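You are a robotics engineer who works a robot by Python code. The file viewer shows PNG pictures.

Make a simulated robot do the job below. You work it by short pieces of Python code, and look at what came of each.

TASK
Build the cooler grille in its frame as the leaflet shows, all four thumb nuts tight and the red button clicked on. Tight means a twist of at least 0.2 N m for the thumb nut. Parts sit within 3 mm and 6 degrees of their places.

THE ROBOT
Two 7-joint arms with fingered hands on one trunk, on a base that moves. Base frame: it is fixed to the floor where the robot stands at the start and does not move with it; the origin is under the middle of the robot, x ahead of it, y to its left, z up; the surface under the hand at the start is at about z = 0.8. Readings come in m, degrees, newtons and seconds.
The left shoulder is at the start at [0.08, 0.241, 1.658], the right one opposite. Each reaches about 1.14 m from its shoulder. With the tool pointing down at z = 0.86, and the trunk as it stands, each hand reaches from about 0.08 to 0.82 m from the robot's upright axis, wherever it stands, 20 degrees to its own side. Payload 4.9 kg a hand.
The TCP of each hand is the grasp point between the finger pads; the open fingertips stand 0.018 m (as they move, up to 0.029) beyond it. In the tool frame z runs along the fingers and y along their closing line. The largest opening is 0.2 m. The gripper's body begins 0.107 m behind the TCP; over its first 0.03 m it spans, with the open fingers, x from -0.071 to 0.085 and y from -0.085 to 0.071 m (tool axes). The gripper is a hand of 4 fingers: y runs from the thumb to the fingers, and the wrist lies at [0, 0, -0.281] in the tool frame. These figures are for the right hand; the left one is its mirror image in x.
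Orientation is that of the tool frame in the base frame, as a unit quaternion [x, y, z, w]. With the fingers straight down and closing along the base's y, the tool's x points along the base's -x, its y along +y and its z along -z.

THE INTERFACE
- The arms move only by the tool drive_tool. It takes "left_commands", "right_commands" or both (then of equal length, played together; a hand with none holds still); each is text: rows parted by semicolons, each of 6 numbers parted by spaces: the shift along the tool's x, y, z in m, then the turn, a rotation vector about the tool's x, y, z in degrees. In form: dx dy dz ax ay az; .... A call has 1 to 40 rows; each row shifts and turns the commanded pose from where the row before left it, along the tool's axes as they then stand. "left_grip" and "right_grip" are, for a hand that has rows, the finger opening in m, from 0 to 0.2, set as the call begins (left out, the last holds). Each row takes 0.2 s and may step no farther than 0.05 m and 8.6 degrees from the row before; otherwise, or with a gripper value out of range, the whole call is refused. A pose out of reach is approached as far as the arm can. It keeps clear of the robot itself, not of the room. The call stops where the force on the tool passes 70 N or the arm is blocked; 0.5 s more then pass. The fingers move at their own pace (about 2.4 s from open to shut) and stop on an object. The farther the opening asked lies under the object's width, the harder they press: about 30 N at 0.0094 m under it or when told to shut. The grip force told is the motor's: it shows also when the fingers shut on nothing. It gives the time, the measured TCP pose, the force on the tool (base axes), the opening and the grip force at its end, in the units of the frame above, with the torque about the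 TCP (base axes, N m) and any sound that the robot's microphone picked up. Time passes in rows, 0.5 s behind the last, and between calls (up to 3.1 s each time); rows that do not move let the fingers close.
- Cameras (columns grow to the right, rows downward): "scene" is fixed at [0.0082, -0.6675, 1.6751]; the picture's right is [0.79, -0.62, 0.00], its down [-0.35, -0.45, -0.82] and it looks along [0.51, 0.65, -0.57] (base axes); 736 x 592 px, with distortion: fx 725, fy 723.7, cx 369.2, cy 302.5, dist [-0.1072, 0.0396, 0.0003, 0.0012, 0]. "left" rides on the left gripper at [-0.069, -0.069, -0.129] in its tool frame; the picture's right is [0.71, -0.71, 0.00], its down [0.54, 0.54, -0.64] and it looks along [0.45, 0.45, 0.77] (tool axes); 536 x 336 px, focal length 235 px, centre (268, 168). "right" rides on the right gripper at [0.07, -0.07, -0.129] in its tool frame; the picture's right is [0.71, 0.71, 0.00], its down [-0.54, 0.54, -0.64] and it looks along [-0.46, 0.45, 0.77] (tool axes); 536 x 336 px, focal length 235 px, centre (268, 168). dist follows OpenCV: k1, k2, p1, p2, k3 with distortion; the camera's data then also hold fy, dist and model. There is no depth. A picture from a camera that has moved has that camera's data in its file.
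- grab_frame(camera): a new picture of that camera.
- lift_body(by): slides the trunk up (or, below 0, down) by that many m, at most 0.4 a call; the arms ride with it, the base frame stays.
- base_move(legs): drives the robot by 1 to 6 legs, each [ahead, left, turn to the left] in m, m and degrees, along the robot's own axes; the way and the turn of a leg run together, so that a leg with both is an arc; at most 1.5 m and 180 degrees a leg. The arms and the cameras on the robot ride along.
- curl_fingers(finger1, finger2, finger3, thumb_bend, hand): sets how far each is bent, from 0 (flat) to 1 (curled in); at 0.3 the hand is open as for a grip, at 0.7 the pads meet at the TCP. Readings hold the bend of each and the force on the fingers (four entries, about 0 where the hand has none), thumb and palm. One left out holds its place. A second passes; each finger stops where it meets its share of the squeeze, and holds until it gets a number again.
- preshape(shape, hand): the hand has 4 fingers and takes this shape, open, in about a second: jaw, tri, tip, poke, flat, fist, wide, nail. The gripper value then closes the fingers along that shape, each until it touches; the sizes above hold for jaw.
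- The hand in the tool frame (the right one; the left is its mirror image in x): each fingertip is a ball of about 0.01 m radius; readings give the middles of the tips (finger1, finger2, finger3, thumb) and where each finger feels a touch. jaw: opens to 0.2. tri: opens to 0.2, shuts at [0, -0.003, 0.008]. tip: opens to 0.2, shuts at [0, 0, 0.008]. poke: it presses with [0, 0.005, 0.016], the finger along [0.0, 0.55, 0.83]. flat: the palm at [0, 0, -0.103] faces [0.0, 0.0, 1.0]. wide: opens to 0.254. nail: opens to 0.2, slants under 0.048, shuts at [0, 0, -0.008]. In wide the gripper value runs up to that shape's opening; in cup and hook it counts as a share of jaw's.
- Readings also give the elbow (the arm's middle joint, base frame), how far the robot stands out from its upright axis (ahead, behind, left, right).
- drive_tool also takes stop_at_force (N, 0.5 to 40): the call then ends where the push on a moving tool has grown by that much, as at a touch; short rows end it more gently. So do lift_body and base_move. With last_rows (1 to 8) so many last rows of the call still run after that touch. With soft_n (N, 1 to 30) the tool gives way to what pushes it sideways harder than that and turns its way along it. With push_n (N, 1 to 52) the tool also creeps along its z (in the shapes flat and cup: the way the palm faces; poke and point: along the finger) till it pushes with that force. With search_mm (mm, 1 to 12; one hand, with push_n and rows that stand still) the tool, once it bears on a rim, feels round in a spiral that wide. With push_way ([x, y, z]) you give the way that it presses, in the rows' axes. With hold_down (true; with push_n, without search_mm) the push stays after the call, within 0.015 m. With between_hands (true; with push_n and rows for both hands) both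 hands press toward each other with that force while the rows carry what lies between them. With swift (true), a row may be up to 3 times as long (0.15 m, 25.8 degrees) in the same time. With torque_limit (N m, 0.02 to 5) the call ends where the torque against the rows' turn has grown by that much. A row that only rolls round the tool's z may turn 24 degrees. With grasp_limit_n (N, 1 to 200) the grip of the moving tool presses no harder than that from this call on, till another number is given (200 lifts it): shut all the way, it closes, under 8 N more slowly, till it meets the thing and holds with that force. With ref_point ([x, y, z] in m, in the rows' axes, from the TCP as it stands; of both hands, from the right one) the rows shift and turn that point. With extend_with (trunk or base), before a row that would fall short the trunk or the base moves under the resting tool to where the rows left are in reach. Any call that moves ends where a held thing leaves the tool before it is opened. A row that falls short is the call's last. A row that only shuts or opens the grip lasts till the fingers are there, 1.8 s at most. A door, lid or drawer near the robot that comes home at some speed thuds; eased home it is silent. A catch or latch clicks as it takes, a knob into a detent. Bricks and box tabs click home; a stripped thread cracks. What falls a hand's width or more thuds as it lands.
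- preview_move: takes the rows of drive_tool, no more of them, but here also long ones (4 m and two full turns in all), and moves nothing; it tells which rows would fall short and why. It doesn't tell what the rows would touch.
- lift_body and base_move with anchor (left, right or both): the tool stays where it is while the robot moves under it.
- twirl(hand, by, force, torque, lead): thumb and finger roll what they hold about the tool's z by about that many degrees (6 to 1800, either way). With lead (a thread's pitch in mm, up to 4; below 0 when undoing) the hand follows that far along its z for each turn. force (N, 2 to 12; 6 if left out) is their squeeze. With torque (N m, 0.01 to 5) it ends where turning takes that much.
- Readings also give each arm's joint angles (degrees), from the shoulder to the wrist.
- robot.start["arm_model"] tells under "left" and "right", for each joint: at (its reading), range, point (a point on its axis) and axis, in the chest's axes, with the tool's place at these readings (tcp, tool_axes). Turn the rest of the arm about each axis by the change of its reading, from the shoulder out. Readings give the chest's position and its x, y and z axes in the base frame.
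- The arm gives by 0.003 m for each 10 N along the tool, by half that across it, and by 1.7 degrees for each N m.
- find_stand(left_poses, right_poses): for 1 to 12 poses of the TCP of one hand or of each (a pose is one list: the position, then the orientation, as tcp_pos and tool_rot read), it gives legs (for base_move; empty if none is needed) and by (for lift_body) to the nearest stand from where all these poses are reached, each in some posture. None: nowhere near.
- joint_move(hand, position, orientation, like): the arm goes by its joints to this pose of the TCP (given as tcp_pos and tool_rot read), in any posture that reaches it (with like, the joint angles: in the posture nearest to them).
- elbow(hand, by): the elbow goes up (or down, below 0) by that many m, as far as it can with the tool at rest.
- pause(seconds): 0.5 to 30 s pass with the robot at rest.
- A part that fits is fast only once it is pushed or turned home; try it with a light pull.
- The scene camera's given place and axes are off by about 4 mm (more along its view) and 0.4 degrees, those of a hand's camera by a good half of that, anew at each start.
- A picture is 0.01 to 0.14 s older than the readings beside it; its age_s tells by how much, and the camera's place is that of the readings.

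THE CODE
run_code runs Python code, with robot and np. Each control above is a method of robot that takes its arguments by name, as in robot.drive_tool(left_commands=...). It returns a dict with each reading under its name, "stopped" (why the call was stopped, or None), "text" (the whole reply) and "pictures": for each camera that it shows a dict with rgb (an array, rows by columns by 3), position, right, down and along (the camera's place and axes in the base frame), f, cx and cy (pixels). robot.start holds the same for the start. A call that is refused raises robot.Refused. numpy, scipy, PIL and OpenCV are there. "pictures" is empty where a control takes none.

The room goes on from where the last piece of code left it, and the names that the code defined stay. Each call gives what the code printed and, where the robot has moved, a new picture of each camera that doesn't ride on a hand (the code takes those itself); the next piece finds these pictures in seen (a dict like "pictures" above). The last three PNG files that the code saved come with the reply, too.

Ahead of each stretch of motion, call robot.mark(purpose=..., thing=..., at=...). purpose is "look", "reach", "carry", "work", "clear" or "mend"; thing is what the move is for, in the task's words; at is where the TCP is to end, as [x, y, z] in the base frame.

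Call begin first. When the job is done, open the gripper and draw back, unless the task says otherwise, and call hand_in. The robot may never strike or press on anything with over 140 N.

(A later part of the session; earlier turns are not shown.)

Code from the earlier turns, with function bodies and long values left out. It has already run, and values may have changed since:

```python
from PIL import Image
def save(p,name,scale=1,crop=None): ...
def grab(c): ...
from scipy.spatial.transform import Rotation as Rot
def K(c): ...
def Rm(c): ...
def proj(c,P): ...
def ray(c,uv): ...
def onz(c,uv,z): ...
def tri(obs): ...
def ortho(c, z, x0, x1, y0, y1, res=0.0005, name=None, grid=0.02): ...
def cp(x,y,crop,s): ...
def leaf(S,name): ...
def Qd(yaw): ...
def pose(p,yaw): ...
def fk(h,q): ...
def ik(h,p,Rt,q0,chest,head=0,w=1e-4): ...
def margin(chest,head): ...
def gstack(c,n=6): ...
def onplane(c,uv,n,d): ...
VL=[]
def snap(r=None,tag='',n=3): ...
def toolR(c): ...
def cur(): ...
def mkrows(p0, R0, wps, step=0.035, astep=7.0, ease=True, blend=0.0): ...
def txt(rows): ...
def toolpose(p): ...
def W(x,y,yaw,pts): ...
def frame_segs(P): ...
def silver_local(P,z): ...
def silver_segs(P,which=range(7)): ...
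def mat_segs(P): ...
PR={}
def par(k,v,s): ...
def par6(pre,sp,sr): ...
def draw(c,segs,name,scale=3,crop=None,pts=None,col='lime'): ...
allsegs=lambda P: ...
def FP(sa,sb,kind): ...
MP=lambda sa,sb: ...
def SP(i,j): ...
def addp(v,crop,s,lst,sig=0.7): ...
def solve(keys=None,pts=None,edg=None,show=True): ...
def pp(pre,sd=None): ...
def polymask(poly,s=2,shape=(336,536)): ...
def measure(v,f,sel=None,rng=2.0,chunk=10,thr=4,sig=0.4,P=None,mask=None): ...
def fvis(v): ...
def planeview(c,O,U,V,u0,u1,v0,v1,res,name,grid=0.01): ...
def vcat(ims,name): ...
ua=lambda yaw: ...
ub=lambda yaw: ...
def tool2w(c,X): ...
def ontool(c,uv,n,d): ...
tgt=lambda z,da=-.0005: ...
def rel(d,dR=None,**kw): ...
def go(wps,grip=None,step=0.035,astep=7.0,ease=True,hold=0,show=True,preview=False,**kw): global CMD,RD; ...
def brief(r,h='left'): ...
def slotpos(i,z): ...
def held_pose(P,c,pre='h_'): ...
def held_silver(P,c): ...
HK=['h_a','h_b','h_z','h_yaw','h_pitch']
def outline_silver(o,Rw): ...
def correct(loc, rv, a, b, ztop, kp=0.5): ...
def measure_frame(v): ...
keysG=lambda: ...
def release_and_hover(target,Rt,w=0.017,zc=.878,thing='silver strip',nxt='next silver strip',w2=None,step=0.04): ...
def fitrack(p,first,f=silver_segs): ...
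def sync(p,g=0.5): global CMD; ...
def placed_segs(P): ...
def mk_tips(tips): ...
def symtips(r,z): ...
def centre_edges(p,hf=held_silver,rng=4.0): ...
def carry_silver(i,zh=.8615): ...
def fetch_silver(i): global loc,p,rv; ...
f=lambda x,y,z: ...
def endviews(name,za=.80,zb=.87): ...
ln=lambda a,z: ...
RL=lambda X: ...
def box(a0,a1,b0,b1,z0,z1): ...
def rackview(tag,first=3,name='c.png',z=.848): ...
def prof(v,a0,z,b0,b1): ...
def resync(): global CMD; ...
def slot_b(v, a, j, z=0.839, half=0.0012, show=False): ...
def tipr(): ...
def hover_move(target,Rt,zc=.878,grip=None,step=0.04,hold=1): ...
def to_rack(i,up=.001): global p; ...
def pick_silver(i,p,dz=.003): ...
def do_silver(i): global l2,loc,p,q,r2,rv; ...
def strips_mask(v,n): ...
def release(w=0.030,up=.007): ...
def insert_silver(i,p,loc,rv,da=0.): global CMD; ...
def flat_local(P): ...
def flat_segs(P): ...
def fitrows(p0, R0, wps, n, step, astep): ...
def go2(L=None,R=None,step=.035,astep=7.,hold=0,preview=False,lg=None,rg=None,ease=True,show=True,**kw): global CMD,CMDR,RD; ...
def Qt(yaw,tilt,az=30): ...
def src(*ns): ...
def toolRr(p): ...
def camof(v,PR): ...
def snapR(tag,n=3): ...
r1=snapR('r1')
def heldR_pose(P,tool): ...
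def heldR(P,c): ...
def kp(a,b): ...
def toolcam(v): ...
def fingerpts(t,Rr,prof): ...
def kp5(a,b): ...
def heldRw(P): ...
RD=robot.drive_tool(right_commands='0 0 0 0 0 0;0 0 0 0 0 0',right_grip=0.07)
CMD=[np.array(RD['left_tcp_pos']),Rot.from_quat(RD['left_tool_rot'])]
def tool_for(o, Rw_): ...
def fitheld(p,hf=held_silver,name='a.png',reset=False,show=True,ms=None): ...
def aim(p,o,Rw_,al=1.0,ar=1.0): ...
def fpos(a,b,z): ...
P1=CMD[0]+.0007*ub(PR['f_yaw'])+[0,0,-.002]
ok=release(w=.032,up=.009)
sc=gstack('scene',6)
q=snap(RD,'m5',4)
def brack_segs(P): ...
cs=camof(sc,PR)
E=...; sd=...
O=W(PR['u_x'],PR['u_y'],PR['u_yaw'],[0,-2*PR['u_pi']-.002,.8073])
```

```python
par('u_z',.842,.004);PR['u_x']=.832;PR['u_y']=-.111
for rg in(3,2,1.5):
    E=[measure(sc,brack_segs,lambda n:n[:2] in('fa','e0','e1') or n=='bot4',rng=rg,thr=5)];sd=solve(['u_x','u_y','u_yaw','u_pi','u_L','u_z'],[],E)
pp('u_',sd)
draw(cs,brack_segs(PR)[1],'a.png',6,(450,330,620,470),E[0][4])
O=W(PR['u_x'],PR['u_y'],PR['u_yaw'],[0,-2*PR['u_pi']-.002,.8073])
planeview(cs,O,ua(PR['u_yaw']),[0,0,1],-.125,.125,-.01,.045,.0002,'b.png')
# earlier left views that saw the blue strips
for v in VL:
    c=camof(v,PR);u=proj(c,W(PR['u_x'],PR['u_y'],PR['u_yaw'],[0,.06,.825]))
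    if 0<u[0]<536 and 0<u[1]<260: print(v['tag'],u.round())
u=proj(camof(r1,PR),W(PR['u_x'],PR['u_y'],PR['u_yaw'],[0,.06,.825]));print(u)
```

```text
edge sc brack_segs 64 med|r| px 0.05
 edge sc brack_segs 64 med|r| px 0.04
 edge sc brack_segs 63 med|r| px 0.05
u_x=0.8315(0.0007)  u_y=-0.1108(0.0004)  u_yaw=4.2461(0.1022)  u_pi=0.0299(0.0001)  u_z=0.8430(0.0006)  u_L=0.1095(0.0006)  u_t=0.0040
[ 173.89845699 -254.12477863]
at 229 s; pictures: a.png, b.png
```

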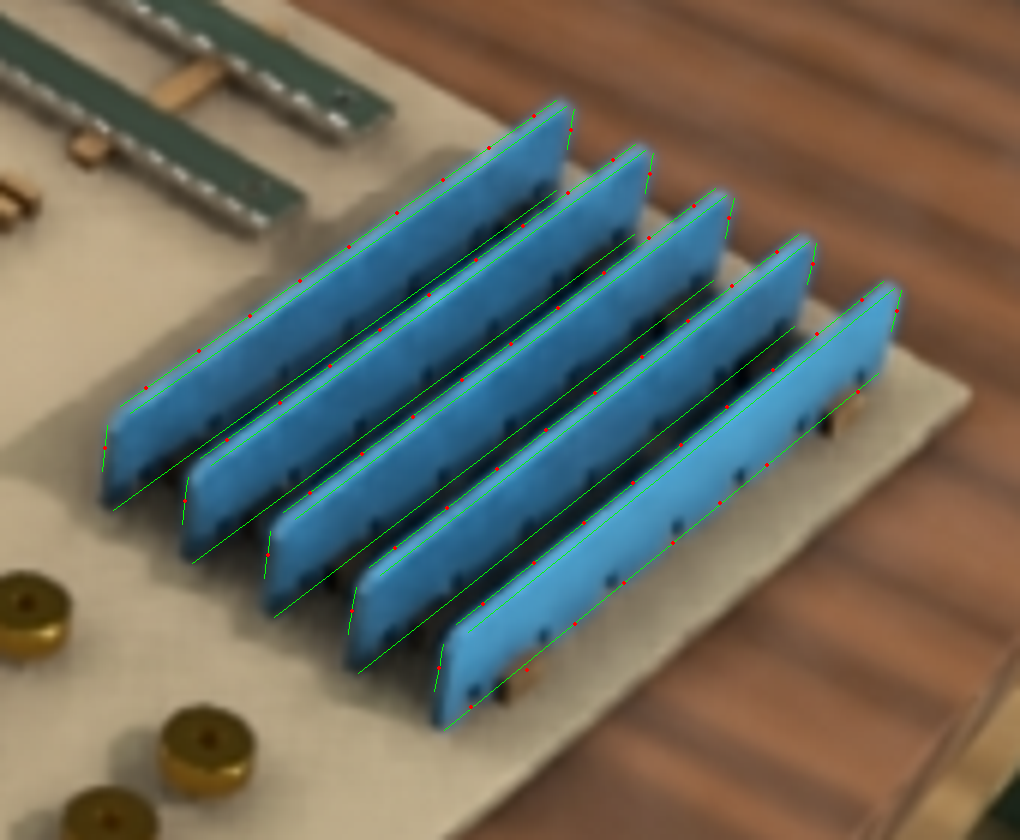

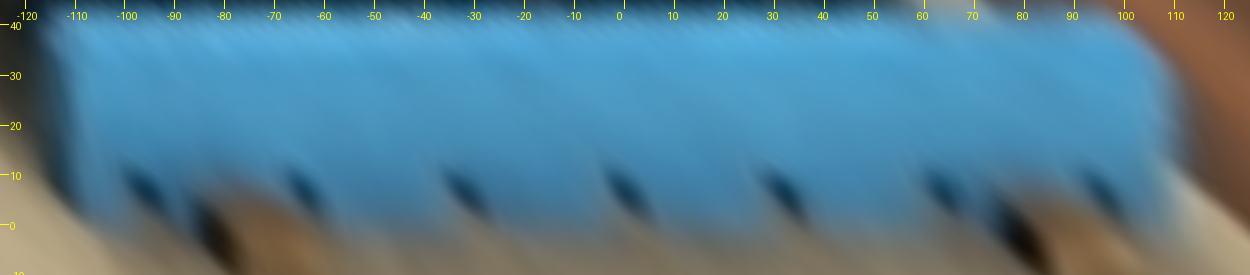

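```python
def bluepos(i,z,a=0.): return W(PR['u_x'],PR['u_y'],PR['u_yaw'],[a+PR.get('u%d_a'%i,0),(2-i)*PR['u_pi']+PR.get('u%d_b'%i,0),z])
RB=Qd(PR['u_yaw']-135)
p0=CMD[0].copy()
LwB=[(p0+[0,-.005,.035],CMD[1]),(np.array([.745,.36,.90]),Qd(-55)),(np.array([.80,.10,.90]),Qd(-118)),(bluepos(0,.89)+[0,.03,0],RB),(bluepos(0,.869),RB)]
go(LwB,step=.04,preview=True)
q0=np.array(RD['left_joint angles']);ch=np.array(RD['chest position'])
for nm,P_,R_ in [('b0',bluepos(0,.846),RB),('b4',bluepos(4,.846),RB),('b4h',bluepos(4,.91),RB),('f0',fpos(0,.096,.85),Qd(-129)),('f0h',fpos(0,.096,.91),Qd(-129)),('f4',fpos(0,-.096,.85),Qd(-129))]:
    s=ik('left',P_,R_,q0,ch,-12.9);print(nm,s[0].round(0),round(s[1],4),round(s[2],2))
go(LwB+[(bluepos(4,.89),RB),(bluepos(4,.846),RB)],step=.045,preview=True)
```

```text
every row is in reach
left fingertips at the last pose, as now bent (base frame): [[0.811, -0.072, 0.861], [0.848, -0.069, 0.861], [0.844, -0.033, 0.861], [0.808, -0.035, 0.861]]
b0 [-36.  34.  47.  69. -24. -94. -35.] 0.0 0.0
b4 [-38.  44.  47.  52. -30. -86. -25.] 0.0 0.0
b4h [-40.  44.  45.  61. -29. -95. -26.] 0.0 0.0
f0 [  17.   22.   55.   89.  -19. -102. -100.] 0.0 0.0
f0h [  18.   24.   53.   95.  -20. -109. -101.] 0.0 0.0
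f4 [ -18.    6.   61.  104.   -6. -107.  -71.] 0.0 0.0
every row is in reach
left fingertips at the last pose, as now bent (base frame): [[0.819, -0.192, 0.838], [0.857, -0.189, 0.838], [0.853, -0.153, 0.838], [0.817, -0.155, 0.838]]
at 229 s; pictures: scene
```

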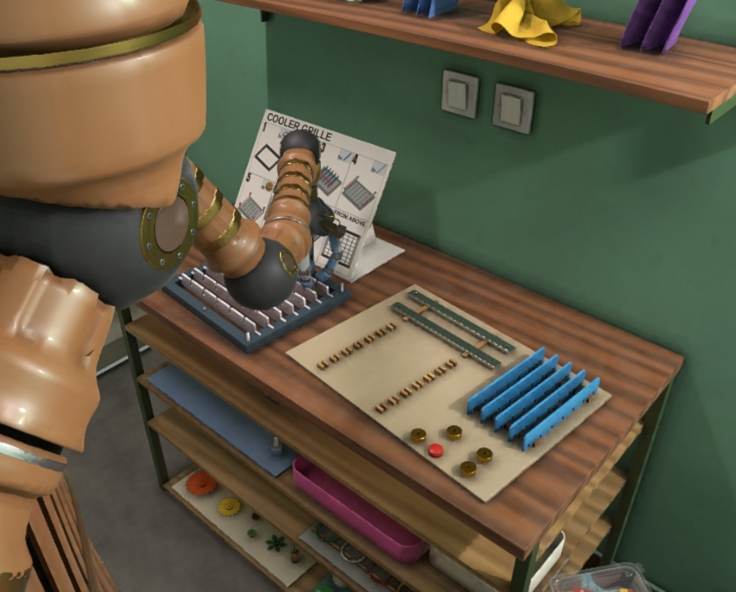

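```python
robot.mark(purpose='reach',thing='blue strip 1',at=[float(v) for v in bluepos(0,.846)])
go([(p0+[0,-.002,.02],CMD[1])],step=.012,ease=False,show=False)
print('touch' in RD['text'])
go(LwB,step=.042,grip=.0175,hold=1)
b1=snap(RD,'b1',4);par6('vb1_',.0004,.08);c=camof(b1,PR)
draw(c,brack_segs(PR)[1],'a.png',3,(0,0,536,300));save(b1,'b.png',3,(0,0,536,300))
```

```text
err mm [ 0.5 -0.5 -0.3] deg [-0.13 -0.    0.12]
False
t 234.1  pos [0.8299, -0.0524, 0.8692] F [0.1, -0.2, 0.1] T [0.0, -0.01, -0.03] w 0.0178 gf 0.1 ff [0.0, 0.0, 0.0, 0.1, 0.1]
   q [-36.6, 33.4, 44.9, 73.7, -23.3, -98.0, -34.4] tips [[-17.9, 0.0, 8.6], [0.2, 17.7, 8.1], [17.5, 0.2, 7.9], [0.2, -19.0, 7.9]]
   err mm [ 2.9 -1.3  0.2] deg [ 0.26 -0.01  0.04]
at 234 s; pictures: scene, a.png, b.png
```

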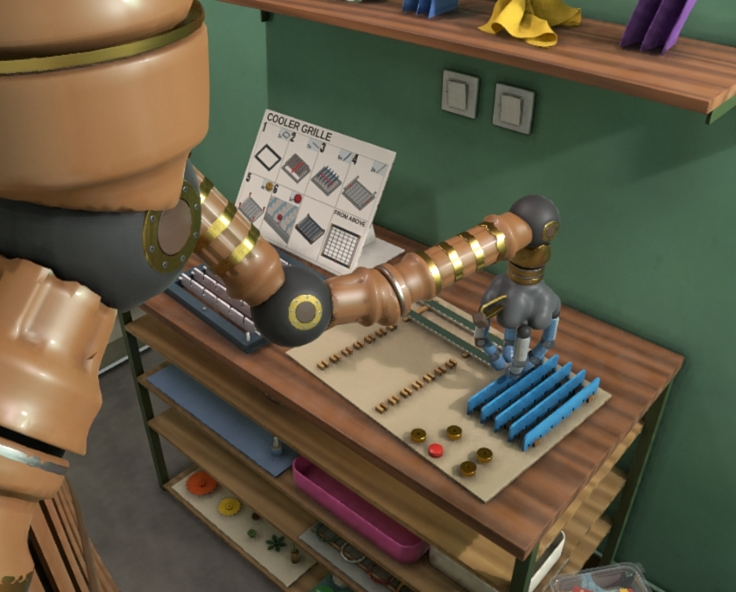

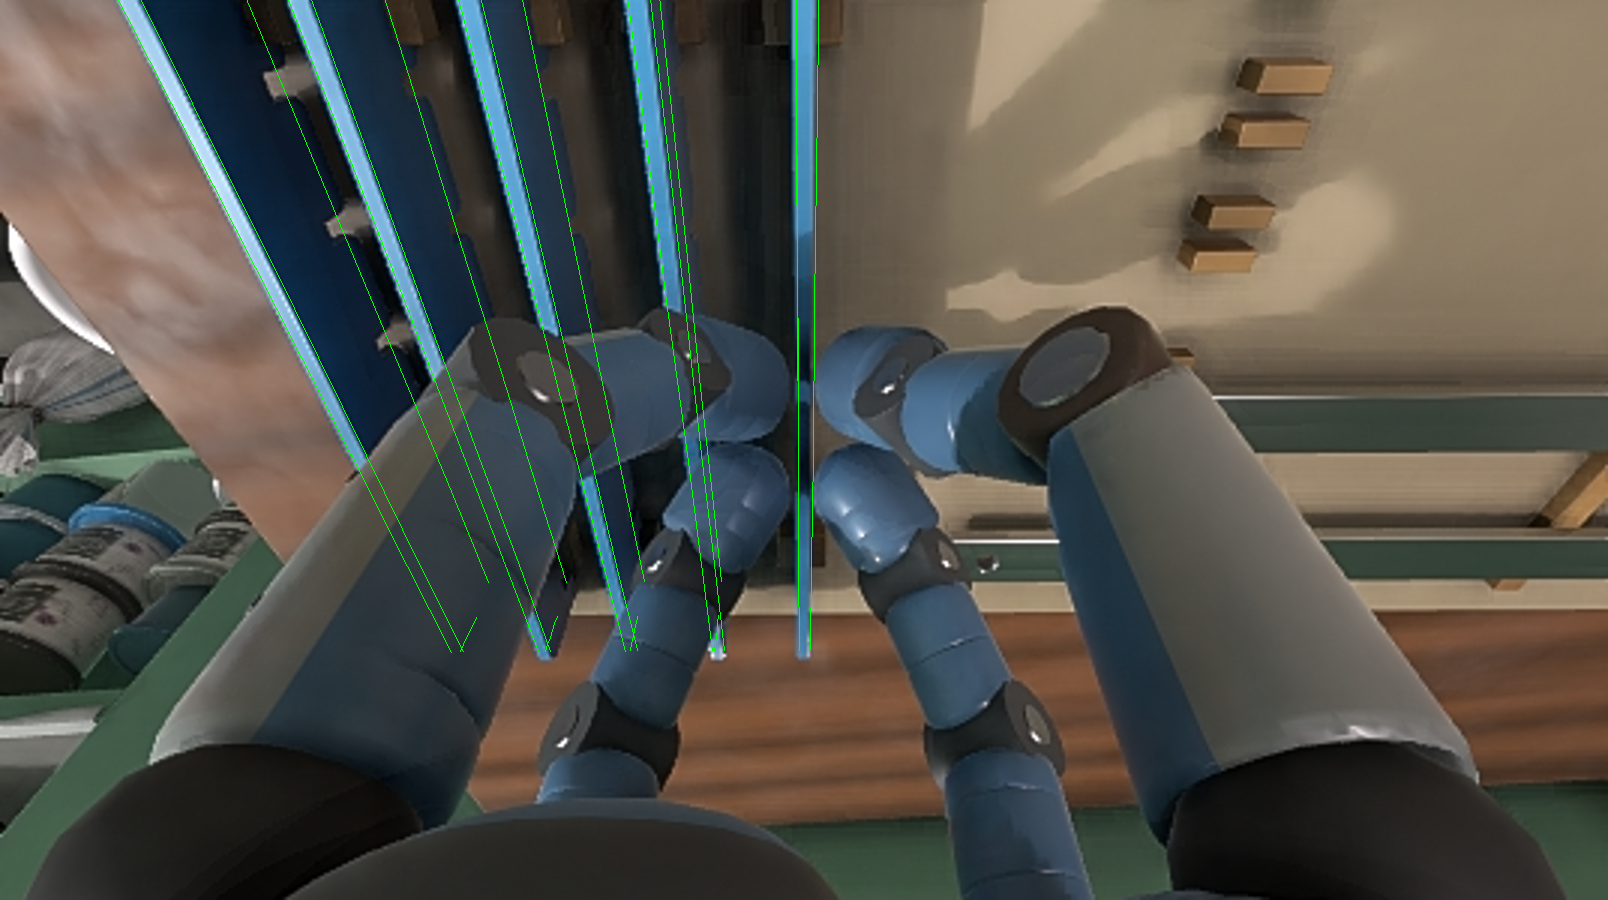

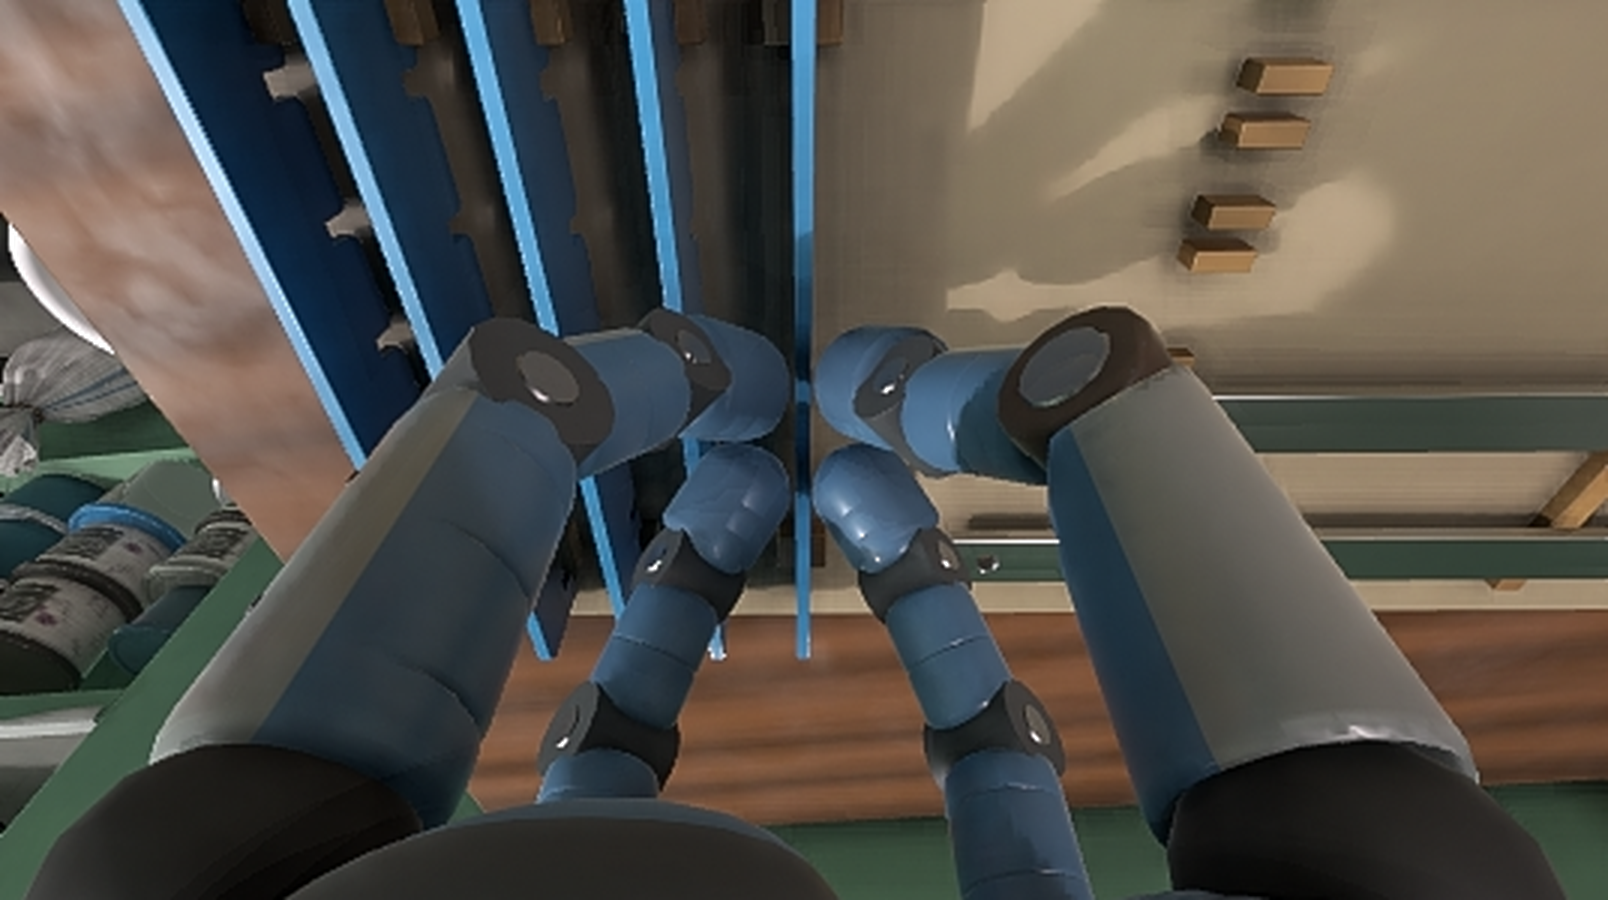

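```python
for i in range(5): par('u%d_b'%i,0,.0005);par('u%d_a'%i,0,.0003)
par('u_x',.8315,.003);par('u_y',-.1108,.003);par('u_z',.843,.002)
UK=['u_x','u_y','u_yaw','u_pi','u_L','u_z','u_t']+['u%d_b'%i for i in range(5)]
def brackL(P):
    nm=[];G=[];L=P['u_L'];t=P['u_t']/2;z=P['u_z']
    for i in range(5):
        b=(2-i)*P['u_pi']+P['u%d_b'%i];a=P['u%d_a'%i]
        for n,A,B in(('top',[-L+.005,t,z],[L-.005,t,z]),('top',[-L+.005,-t,z],[L-.005,-t,z]),('bot',[-.06,t,.8073],[.03,t,.8073])):
            nm.append(n+str(i));G.append(np.array([A,B])+[a,b,0])
    return nm,W(P['u_x'],P['u_y'],P['u_yaw'],np.array(G))
MB=np.ones((336,536),np.uint8);MB[100:]=0;MB[165:216,262:275]=1;MB[100:155,:125]=1
for rg in(2.5,1.5,1.2):
    E=[measure(b1,brackL,lambda n:n[:3]=='top',rng=rg,thr=12,mask=MB,sig=.3),measure(sc,brack_segs,lambda n:n[:2] in('fa','e0','e1') or n=='bot4',rng=1.5,thr=5,sig=1.2)]
    sd=solve(UK+[k for k in PR if k.startswith('vb1_')],[],E)
pp('u',sd)
c=camof(b1,PR)
ims=[]
for i in(4,3):
    O=bluepos(i,.8073)+ub(PR['u_yaw'])*.002
    cc=dict(c);cc['rgb']=np.clip(255*(b1['rgbf']/255)**.6,0,255).astype(np.uint8)
    ims.append(planeview(cc,O,ua(PR['u_yaw']),[0,0,1],-.085,.035,-.008,.042,.0001,None))
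I=Image.new('RGB',(1200,1000));I.paste(ims[0],(0,0));I.paste(ims[1],(0,500));I.save('a.png')
```

```text
edge b1 brackL 98 med|r| px 0.08
 edge sc brack_segs 64 med|r| px 0.1
 edge b1 brackL 98 med|r| px 0.08
 edge sc brack_segs 64 med|r| px 0.12
 edge b1 brackL 98 med|r| px 0.08
 edge sc brack_segs 64 med|r| px 0.11
u_x=0.8308(0.0013)  u_y=-0.1113(0.0004)  u_yaw=4.2370(0.0840)  u_pi=0.0298(0.0002)  u_z=0.8436(0.0005)  u_L=0.1091(0.0013)  u_t=0.0040(0.0000)  u0_b=-0.0000(0.0004)  u0_a=0.0000  u1_b=-0.0000(0.0003)  u1_a=0.0000  u2_b=0.0000(0.0002)  u2_a=0.0000  u3_b=0.0000(0.0003)  u3_a=0.0000  u4_b=0.0000(0.0004)  u4_a=0.0000
at 234 s; pictures: a.png
```

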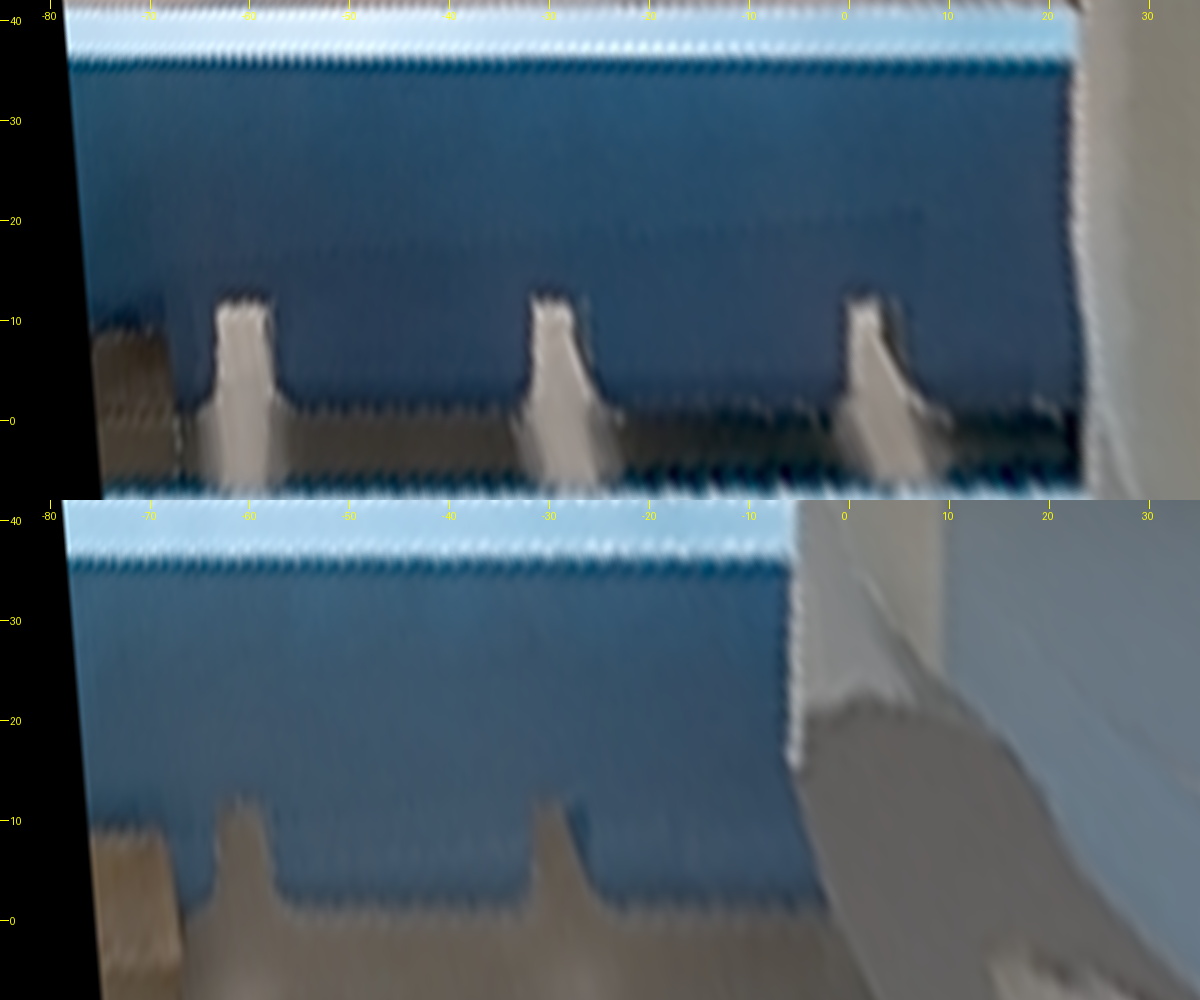

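```python
d=.0029*ua(PR['u_yaw']);par('u_x',PR['u_x']+d[0],.0005);par('u_y',PR['u_y']+d[1],.0005);par('u_L',.1095,.001)
def relrack(p,i):
    t,Rr=camof(p,PR)['tool'];l=W(0,0,-PR['u_yaw'],t-bluepos(i,PR['u_z']));e=(Rr*Qd(PR['u_yaw']-135).inv()).as_rotvec(degrees=True)
    print('tool rel. strip mm',(l*1e3).round(2),'deg',e.round(2));return l,e
l,e=relrack(b1,0)
T=CMD[0]+W(0,0,PR['u_yaw'],-l*[1,1,0]*[1,.7,0]);T[2]=PR['u_z']+.003
go([(np.r_[T[:2],.864],CMD[1]),(T,CMD[1])],step=.006,ease=False,stop_at_force=4)
b2=snap(RD,'b2',3);par6('vb2_',.0004,.08)
for rg in(2,1.2):
    E=[measure(b2,brackL,lambda n:n[:3]=='top',rng=rg,thr=12,mask=MB,sig=.3)];solve([k for k in PR if k.startswith('vb2_')],[],E)
relrack(b2,0);draw(camof(b2,PR),brackL(PR)[1],'a.png',3,(0,0,536,300),E[0][4])
```

```text
tool rel. strip mm [ 1.38 -0.47 26.05] deg [0.27 0.05 0.04]
t 235.3  pos [0.8276, -0.0532, 0.8466] F [0.2, -0.3, -0.3] T [-0.02, 0.02, -0.02] w 0.0178 gf 0.1 ff [0.0, 0.0, 0.0, 0.0, 0.0]
   q [-36.2, 32.7, 44.9, 71.3, -22.6, -95.3, -33.8] tips [[-17.9, 0.0, 8.6], [0.2, 17.7, 8.1], [17.5, 0.2, 7.9], [0.2, -19.0, 7.9]]
   err mm [ 2.  -2.4  0. ] deg [0.1  0.05 0.04]
 edge b2 brackL 93 med|r| px 0.1
 edge b2 brackL 86 med|r| px 0.09
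tool rel. strip mm [-0.19 -0.23  4.73] deg [0.03 0.06 0.15]
at 235 s; pictures: scene, a.png
```

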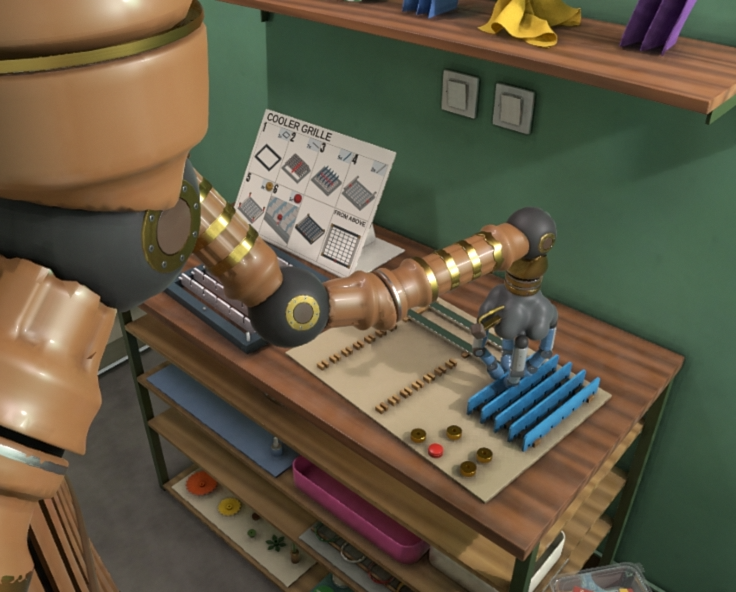

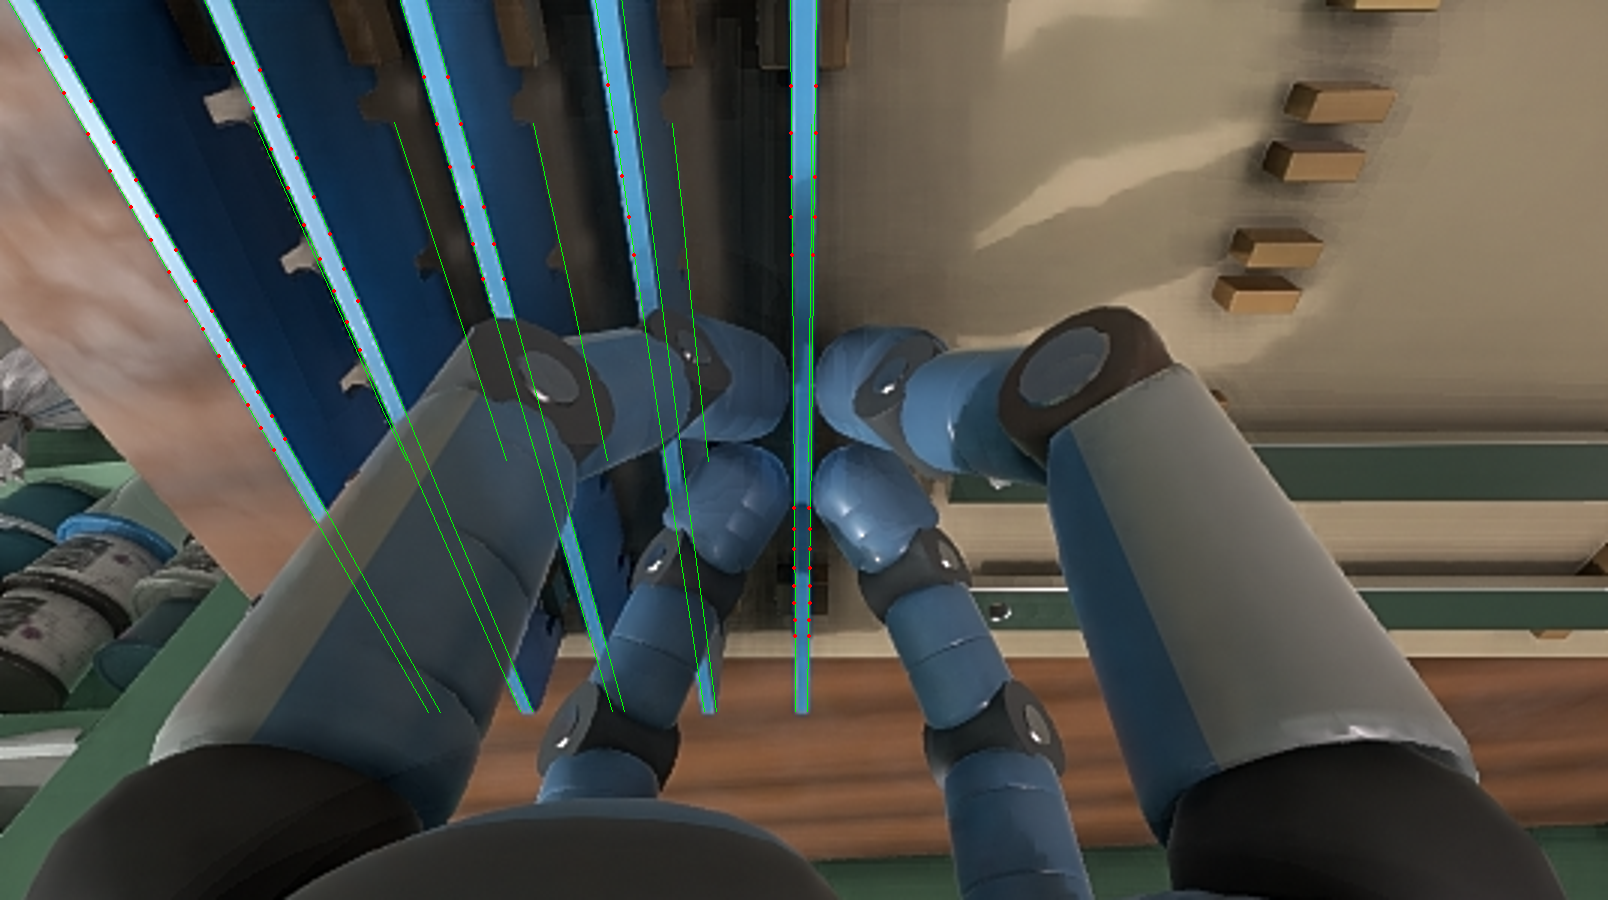

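```python
par('u_z',.843,.002);par('u_pi',.030,.0003)
for k in ('u_x','u_y'): par(k,PR[k],.0008)
par6('vb2_',.0004,.08)
VK=lambda *t:[k for k in PR if any(k.startswith('v'+x+'_') for x in t)]
def bslots(P):
    nm=[];G=[];t=P['u_t']/2
    for i in range(5):
        b=(2-i)*P['u_pi']+P['u%d_b'%i];a=P['u%d_a'%i]
        for j in range(7):
            for k in(-1,1):
                x=(j-3)*P['f_pi']+k*P['u_sw'];nm.append('s%d%d%s'%(i,j,'-' if k<0 else '+'));G.append([[a+x,b+t,.8115],[a+x,b+t,.818]])
    return nm,W(P['u_x'],P['u_y'],P['u_yaw'],np.array(G))
par('u_sw',.0029,.0004)
sels=lambda n:n in('s41-','s41+','s42-','s43-','s31-','s31+','s32-')
for rg in(3.5,2,1.2):
    E=[measure(v,brackL,lambda n:n[:3]=='top',rng=rg,thr=15,mask=MB,sig=.3) for v in(b1,b2)]+[measure(v,bslots,sels,rng=rg,thr=6,mask=MB,sig=.4) for v in(b1,b2)]
    sd=solve(UK+['u_sw']+VK('b1','b2'),[],E,show=rg<1.5)
pp('u_',sd);pp('vb')
relrack(b2,0);draw(camof(b2,PR),np.concatenate([brackL(PR)[1],bslots(PR)[1]]),'a.png',3,(0,0,536,300),np.concatenate([E[1][4],E[3][4]]))
```

```text
edge b1 brackL 96 med|r| px 0.1
 edge b2 brackL 91 med|r| px 0.12
 edge b1 bslots 5 med|r| px 0.13
 edge b2 bslots 6 med|r| px 0.23
u_x=0.8332(0.0003)  u_y=-0.1114(0.0004)  u_yaw=4.1968(0.0631)  u_pi=0.0299(0.0002)  u_z=0.8429(0.0006)  u_L=0.1095(0.0010)  u_t=0.0039(0.0000)  u_sw=0.0024(0.0001)
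vb1_x=-0.0001  vb1_rx=0.0476  vb1_y=-0.0002  vb1_ry=0.0406  vb1_z=-0.0003  vb1_rz=0.0008  vb2_x=0.0003  vb2_rx=-0.1007  vb2_y=0.0003  vb2_ry=0.0092  vb2_z=0.0003  vb2_rz=0.0049
tool rel. strip mm [ 0.57 -0.18  5.1 ] deg [0.03 0.07 0.13]
at 235 s; pictures: a.png
```

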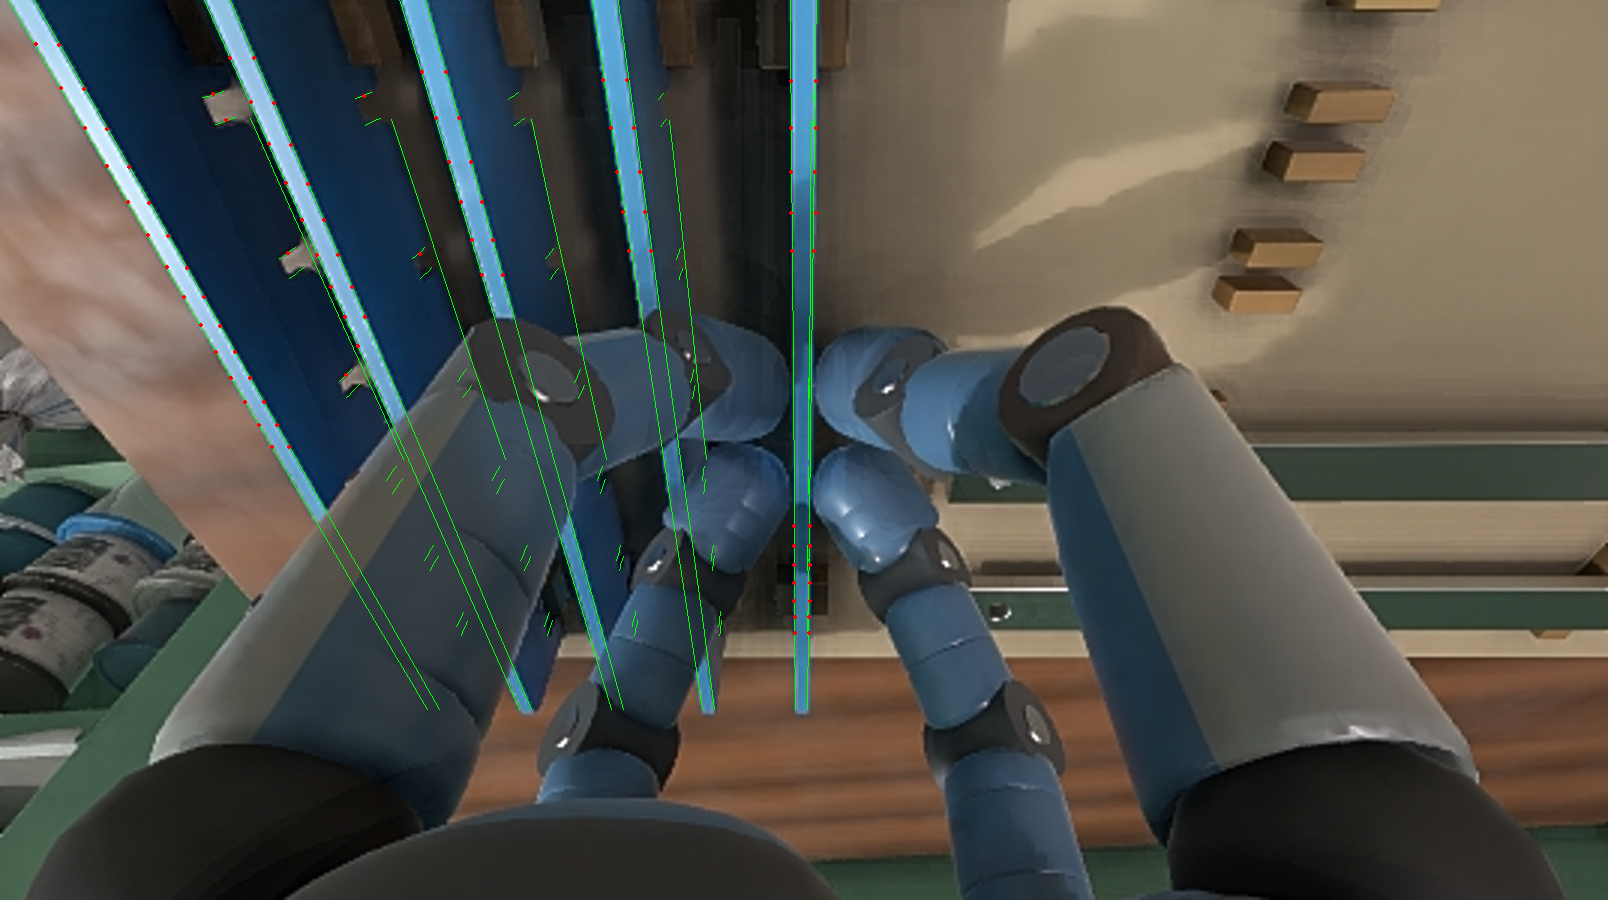

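```python
go([(CMD[0]+[0,0,-.002],CMD[1])],step=.002,ease=False,hold=3,grip=0.,grasp_limit_n=7)
b3=snap(RD,'b3',3);par6('vb3_',.0004,.08)
ff=np.array(RD['left_finger forces'])[[0,1,2,4]]
if ff.min()>3:
    go([(CMD[0]+[0,0,.002],CMD[1]),(CMD[0]+[0,0,.016],CMD[1])],step=.004,ease=False,grasp_limit_n=12)
b4=snap(RD,'b4',3);par6('vb4_',.0004,.08);save(b4,'a.png',3,(0,0,536,300))
```

```text
t 236.7  pos [0.8261, -0.052, 0.8455] F [-0.9, 0.0, 1.1] T [-0.02, 0.06, -0.02] w 0.0101 gf 7.2 ff [6.2, 5.0, 4.5, 6.3, 0.1]
   q [-36.2, 32.6, 44.9, 71.3, -22.5, -95.1, -33.8] tips [[-13.0, 0.5, 7.7], [0.1, 13.2, 6.9], [12.9, -1.0, 6.7], [0.2, -13.0, 7.1]]
   >> left_touch: [[-0.0072, -0.0023, 0.0066], [0.0029, 0.008, 0.0077], [0.0075, 0.0028, 0.0075], [-0.0041, -0.0077, 0.0061]]
   err mm [ 0.5 -1.2  0.9] deg [0.1  0.05 0.04]
t 238.1  pos [0.8267, -0.051, 0.8615] F [-1.1, -0.4, -0.5] T [-0.01, -0.02, -0.01] w 0.0097 gf 12.0 ff [10.8, 9.3, 9.1, 10.6, 0.0]
   q [-36.4, 32.7, 44.6, 73.3, -22.5, -97.1, -34.1] tips [[-11.9, 1.4, 7.3], [0.1, 13.2, 6.9], [11.4, -0.7, 7.5], [0.2, -13.0, 7.1]]
   >> left_touch: [[-0.0072, -0.003, 0.0075], [0.0026, 0.0068, 0.0073], [0.007, 0.0029, 0.0076], [-0.0032, -0.0067, 0.0072]]
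   err mm [ 1.1 -0.2  0.9] deg [ 0.05 -0.1   0.04]
at 238 s; pictures: scene, a.png
```

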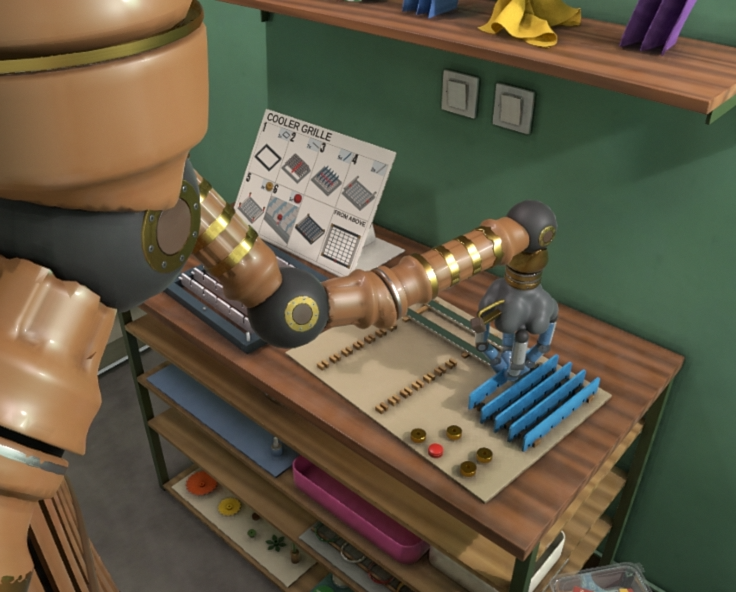

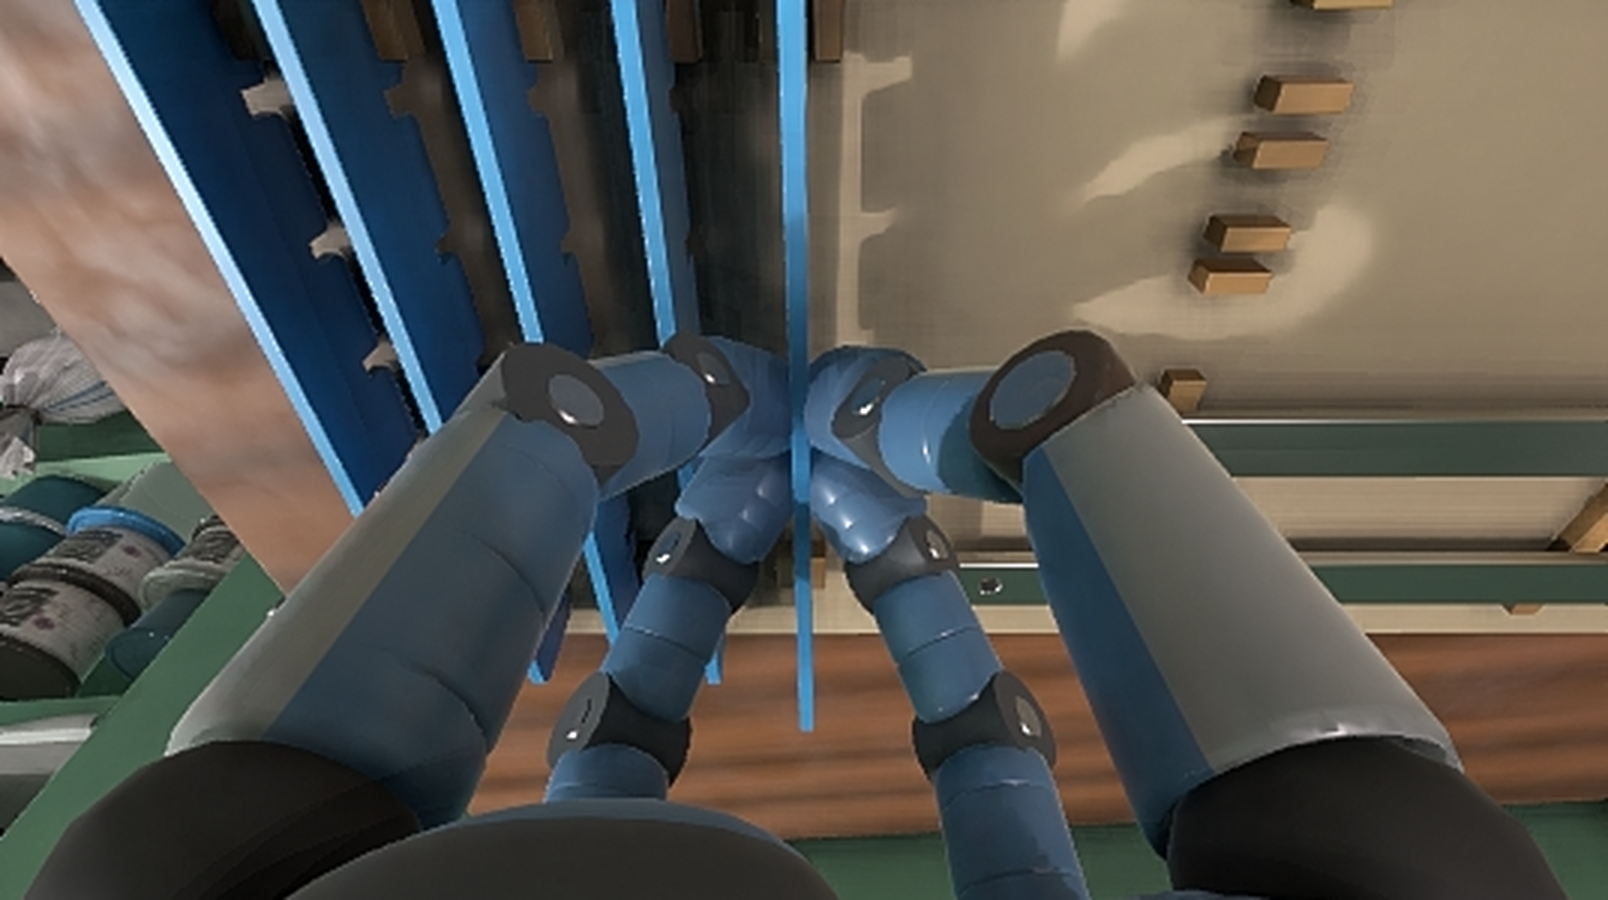

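```python
par('u_Lv',.106,.003)
def blue_local(P):
    t=P['u_t']/2;L=P['u_Lv']
    return ['side','side','tip'],np.array([[[-t,-L+.002,0],[-t,L-.003,0]],[[t,-L+.002,0],[t,L-.003,0]],[[-t*.4,L,0],[t*.4,L,0]]])
def held_blue(P,c):
    nm,sg=blue_local(P);o,Rw=held_pose(P,c);return nm,o+Rw.apply(sg.reshape(-1,3)).reshape(sg.shape)
held_blue.percam=True
def btips(P):
    G=[[[P['u_Lv']+P['u%d_a'%i],(2-i)*P['u_pi']+P['u%d_b'%i]+s*.0007,P['u_z']] for s in(-1,1)] for i in range(5)]
    return ['t%d'%i for i in range(5)],W(P['u_x'],P['u_y'],P['u_yaw'],np.array(G))
E=[measure(v,btips,lambda n:n=='t0',rng=3,thr=8,sig=.3) for v in(b1,b2)];sd=solve(['u_Lv'],[],E);pp('u_Lv',sd)
MB2=MB.copy();MB2[165:250,258:278]=1
def fit_rack(v,first):
    par6('v'+v['tag']+'_',.0004,.08)
    for rg in(3.5,2,1.2):
        E=[measure(v,brackL,lambda n:n[:3]=='top' and int(n[3])>=first,rng=rg,thr=15,mask=MB,sig=.3),measure(v,bslots,lambda n:int(n[1])>=first and n[1] in'34' and n[2:] in('1-','1+','2-','3-'),rng=min(rg,2),thr=6,mask=MB,sig=.4)]
        solve(VK(v['tag']),[],E,show=False)
    return E
fit_rack(b3,1);l,e=relrack(b3,0)
for k,v,s in zip(HK,[0,-l[0],-l[2],0,0],[.003,.0004,.0005,2,1.5]): par(k,v,s)
for v in(b3,b4):
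    for rg in(5,2.5,1.2):
        E=[measure(v,held_blue,lambda n:n=='side',rng=rg,thr=15,mask=MB2,sig=.3)];solve(['h_a','h_yaw'],[],E,show=False)
    E.append(measure(v,held_blue,lambda n:n=='tip',rng=5,thr=8,sig=.3));sd=solve(HK,[],E,show=False);pp('h_',sd)
draw(camof(b4,PR),held_blue(PR,camof(b4,PR))[1],'a.png',3,(180,0,356,260),np.concatenate([e[4] for e in E]))
def blue_out(P,o,Rw):
    L=P['u_L'];t=P['u_t']/2;H=.0355
    sg=np.array([[[-t,-L+.005,0],[-t,L-.005,0]],[[-t,-L,-.005],[-t,-L,-H+.004]],[[t,L,-.005],[t,L,-H+.004]],[[t,-L,-H],[t,L,-H]]])
    return o+Rw.apply(sg.reshape(-1,3)).reshape(sg.shape)
sc=gstack('scene',4);sc['cal']='sc';draw(camof(sc,PR),blue_out(PR,*held_pose(PR,camof(b4,PR))),'b.png',7,(450,325,580,425))
```

```text
edge b1 btips 1 med|r| px 0.08
 edge b2 btips 1 med|r| px 0.06
u_Lv=0.1070(0.0004)
tool rel. strip mm [-0.24  0.42  1.48] deg [ 0.09 -0.1   0.17]
h_a=0.0003(0.0000)  h_b=0.0002(0.0004)  h_z=-0.0014(0.0005)  h_yaw=0.0809(0.0341)  h_pitch=-0.3264(0.3306)
h_a=0.0003(0.0000)  h_b=0.0003(0.0004)  h_z=-0.0012(0.0005)  h_yaw=0.8886(0.0378)  h_pitch=1.1019(0.3349)
at 238 s; pictures: a.png, b.png
```

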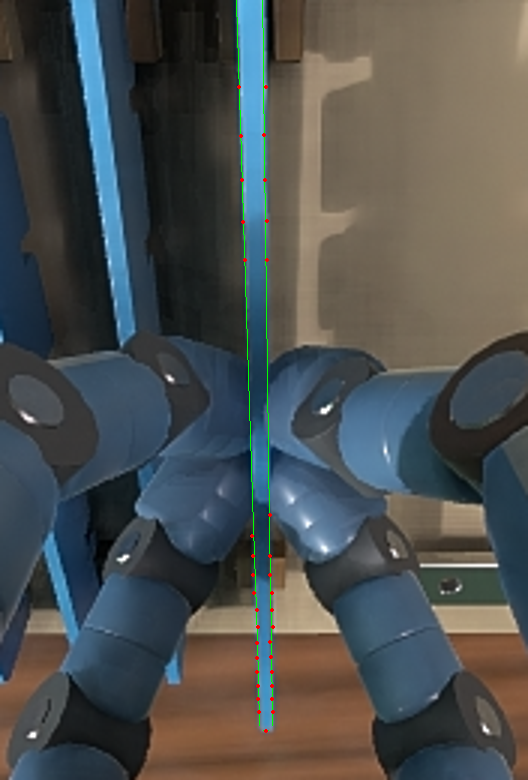

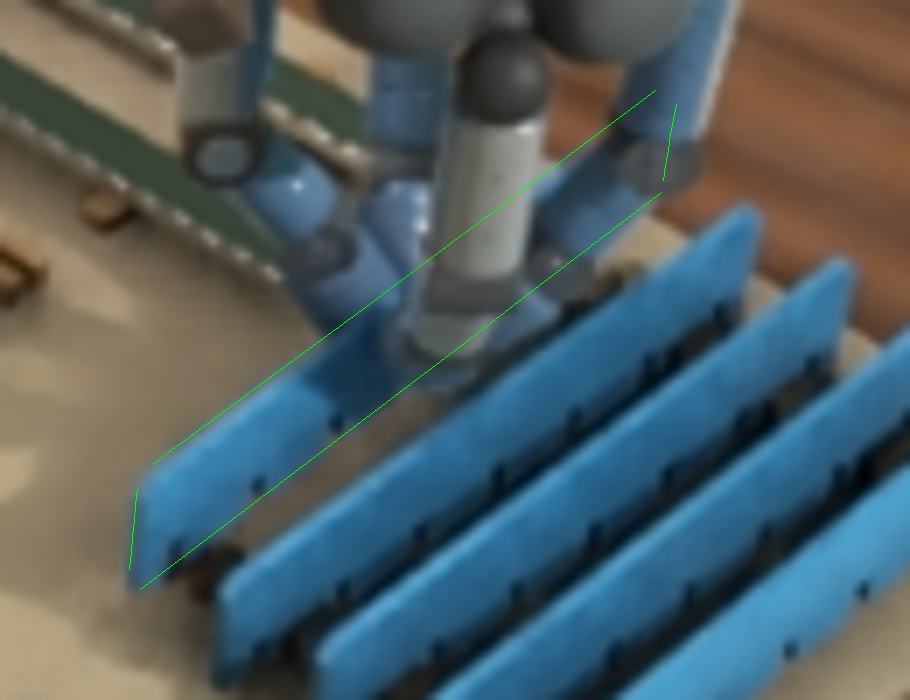

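```python
RfB=Rot.from_euler('z',PR['f_yaw']-90,degrees=True)
for i,b in enumerate([-.9,-1.3,-1.7,-.2,-1.0,-.3,-1.2]): par('g%d_b'%i,b*1e-3,.0007)
BB=-.0009
def carry_blue(j,ztop=.879):
    T0,Rt=tool_for(fpos(0,(j-2)*PR['s_ps']+BB,ztop),RfB);p0=CMD[0].copy()
    robot.mark(purpose='carry',thing='blue strip',at=[float(T0[0]),float(T0[1]),.852])
    m=np.array([.70,.27,.908])
    go([(np.r_[p0[:2],.885],CMD[1]),(np.r_[p0[:2]+[-.012,.035],.902],CMD[1]),(m,Rt),(T0+[.003,-.03,.02],Rt),(T0+[0,0,.01],Rt),(T0,Rt)],step=.032,hold=2)
carry_blue(4)
p=snap(RD,'b5',4);par6('vb5_',.0004,.08);c=camof(p,PR)
draw(c,np.concatenate([held_blue(PR,c)[1],frame_segs(PR)[1],placed_segs(PR)[1]]),'a.png',3,(0,0,536,300));save(p,'b.png',3,(0,0,536,300))
```

```text
t 243.5  pos [0.62, 0.5951, 0.8802] F [-0.4, -0.3, -0.8] T [0.03, 0.01, 0.03] w 0.0097 gf 12.3 ff [13.3, 11.7, 12.1, 13.0, 0.0]
   q [14.9, 24.5, 57.6, 92.5, -22.2, -105.6, -103.2] tips [[-11.7, -0.5, 6.5], [-0.8, 11.3, 6.4], [11.4, -0.7, 7.5], [0.2, -13.0, 7.1]]
   >> left_touch: [[-0.0073, -0.0032, 0.0072], [0.0031, 0.0068, 0.0067], [0.0074, 0.0027, 0.0071], [-0.0035, -0.0079, 0.0068]]
   err mm [ 1.6 -0.6 -0. ] deg [ 0.12 -0.07 -0.15]
at 244 s; pictures: scene, a.png, b.png
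```

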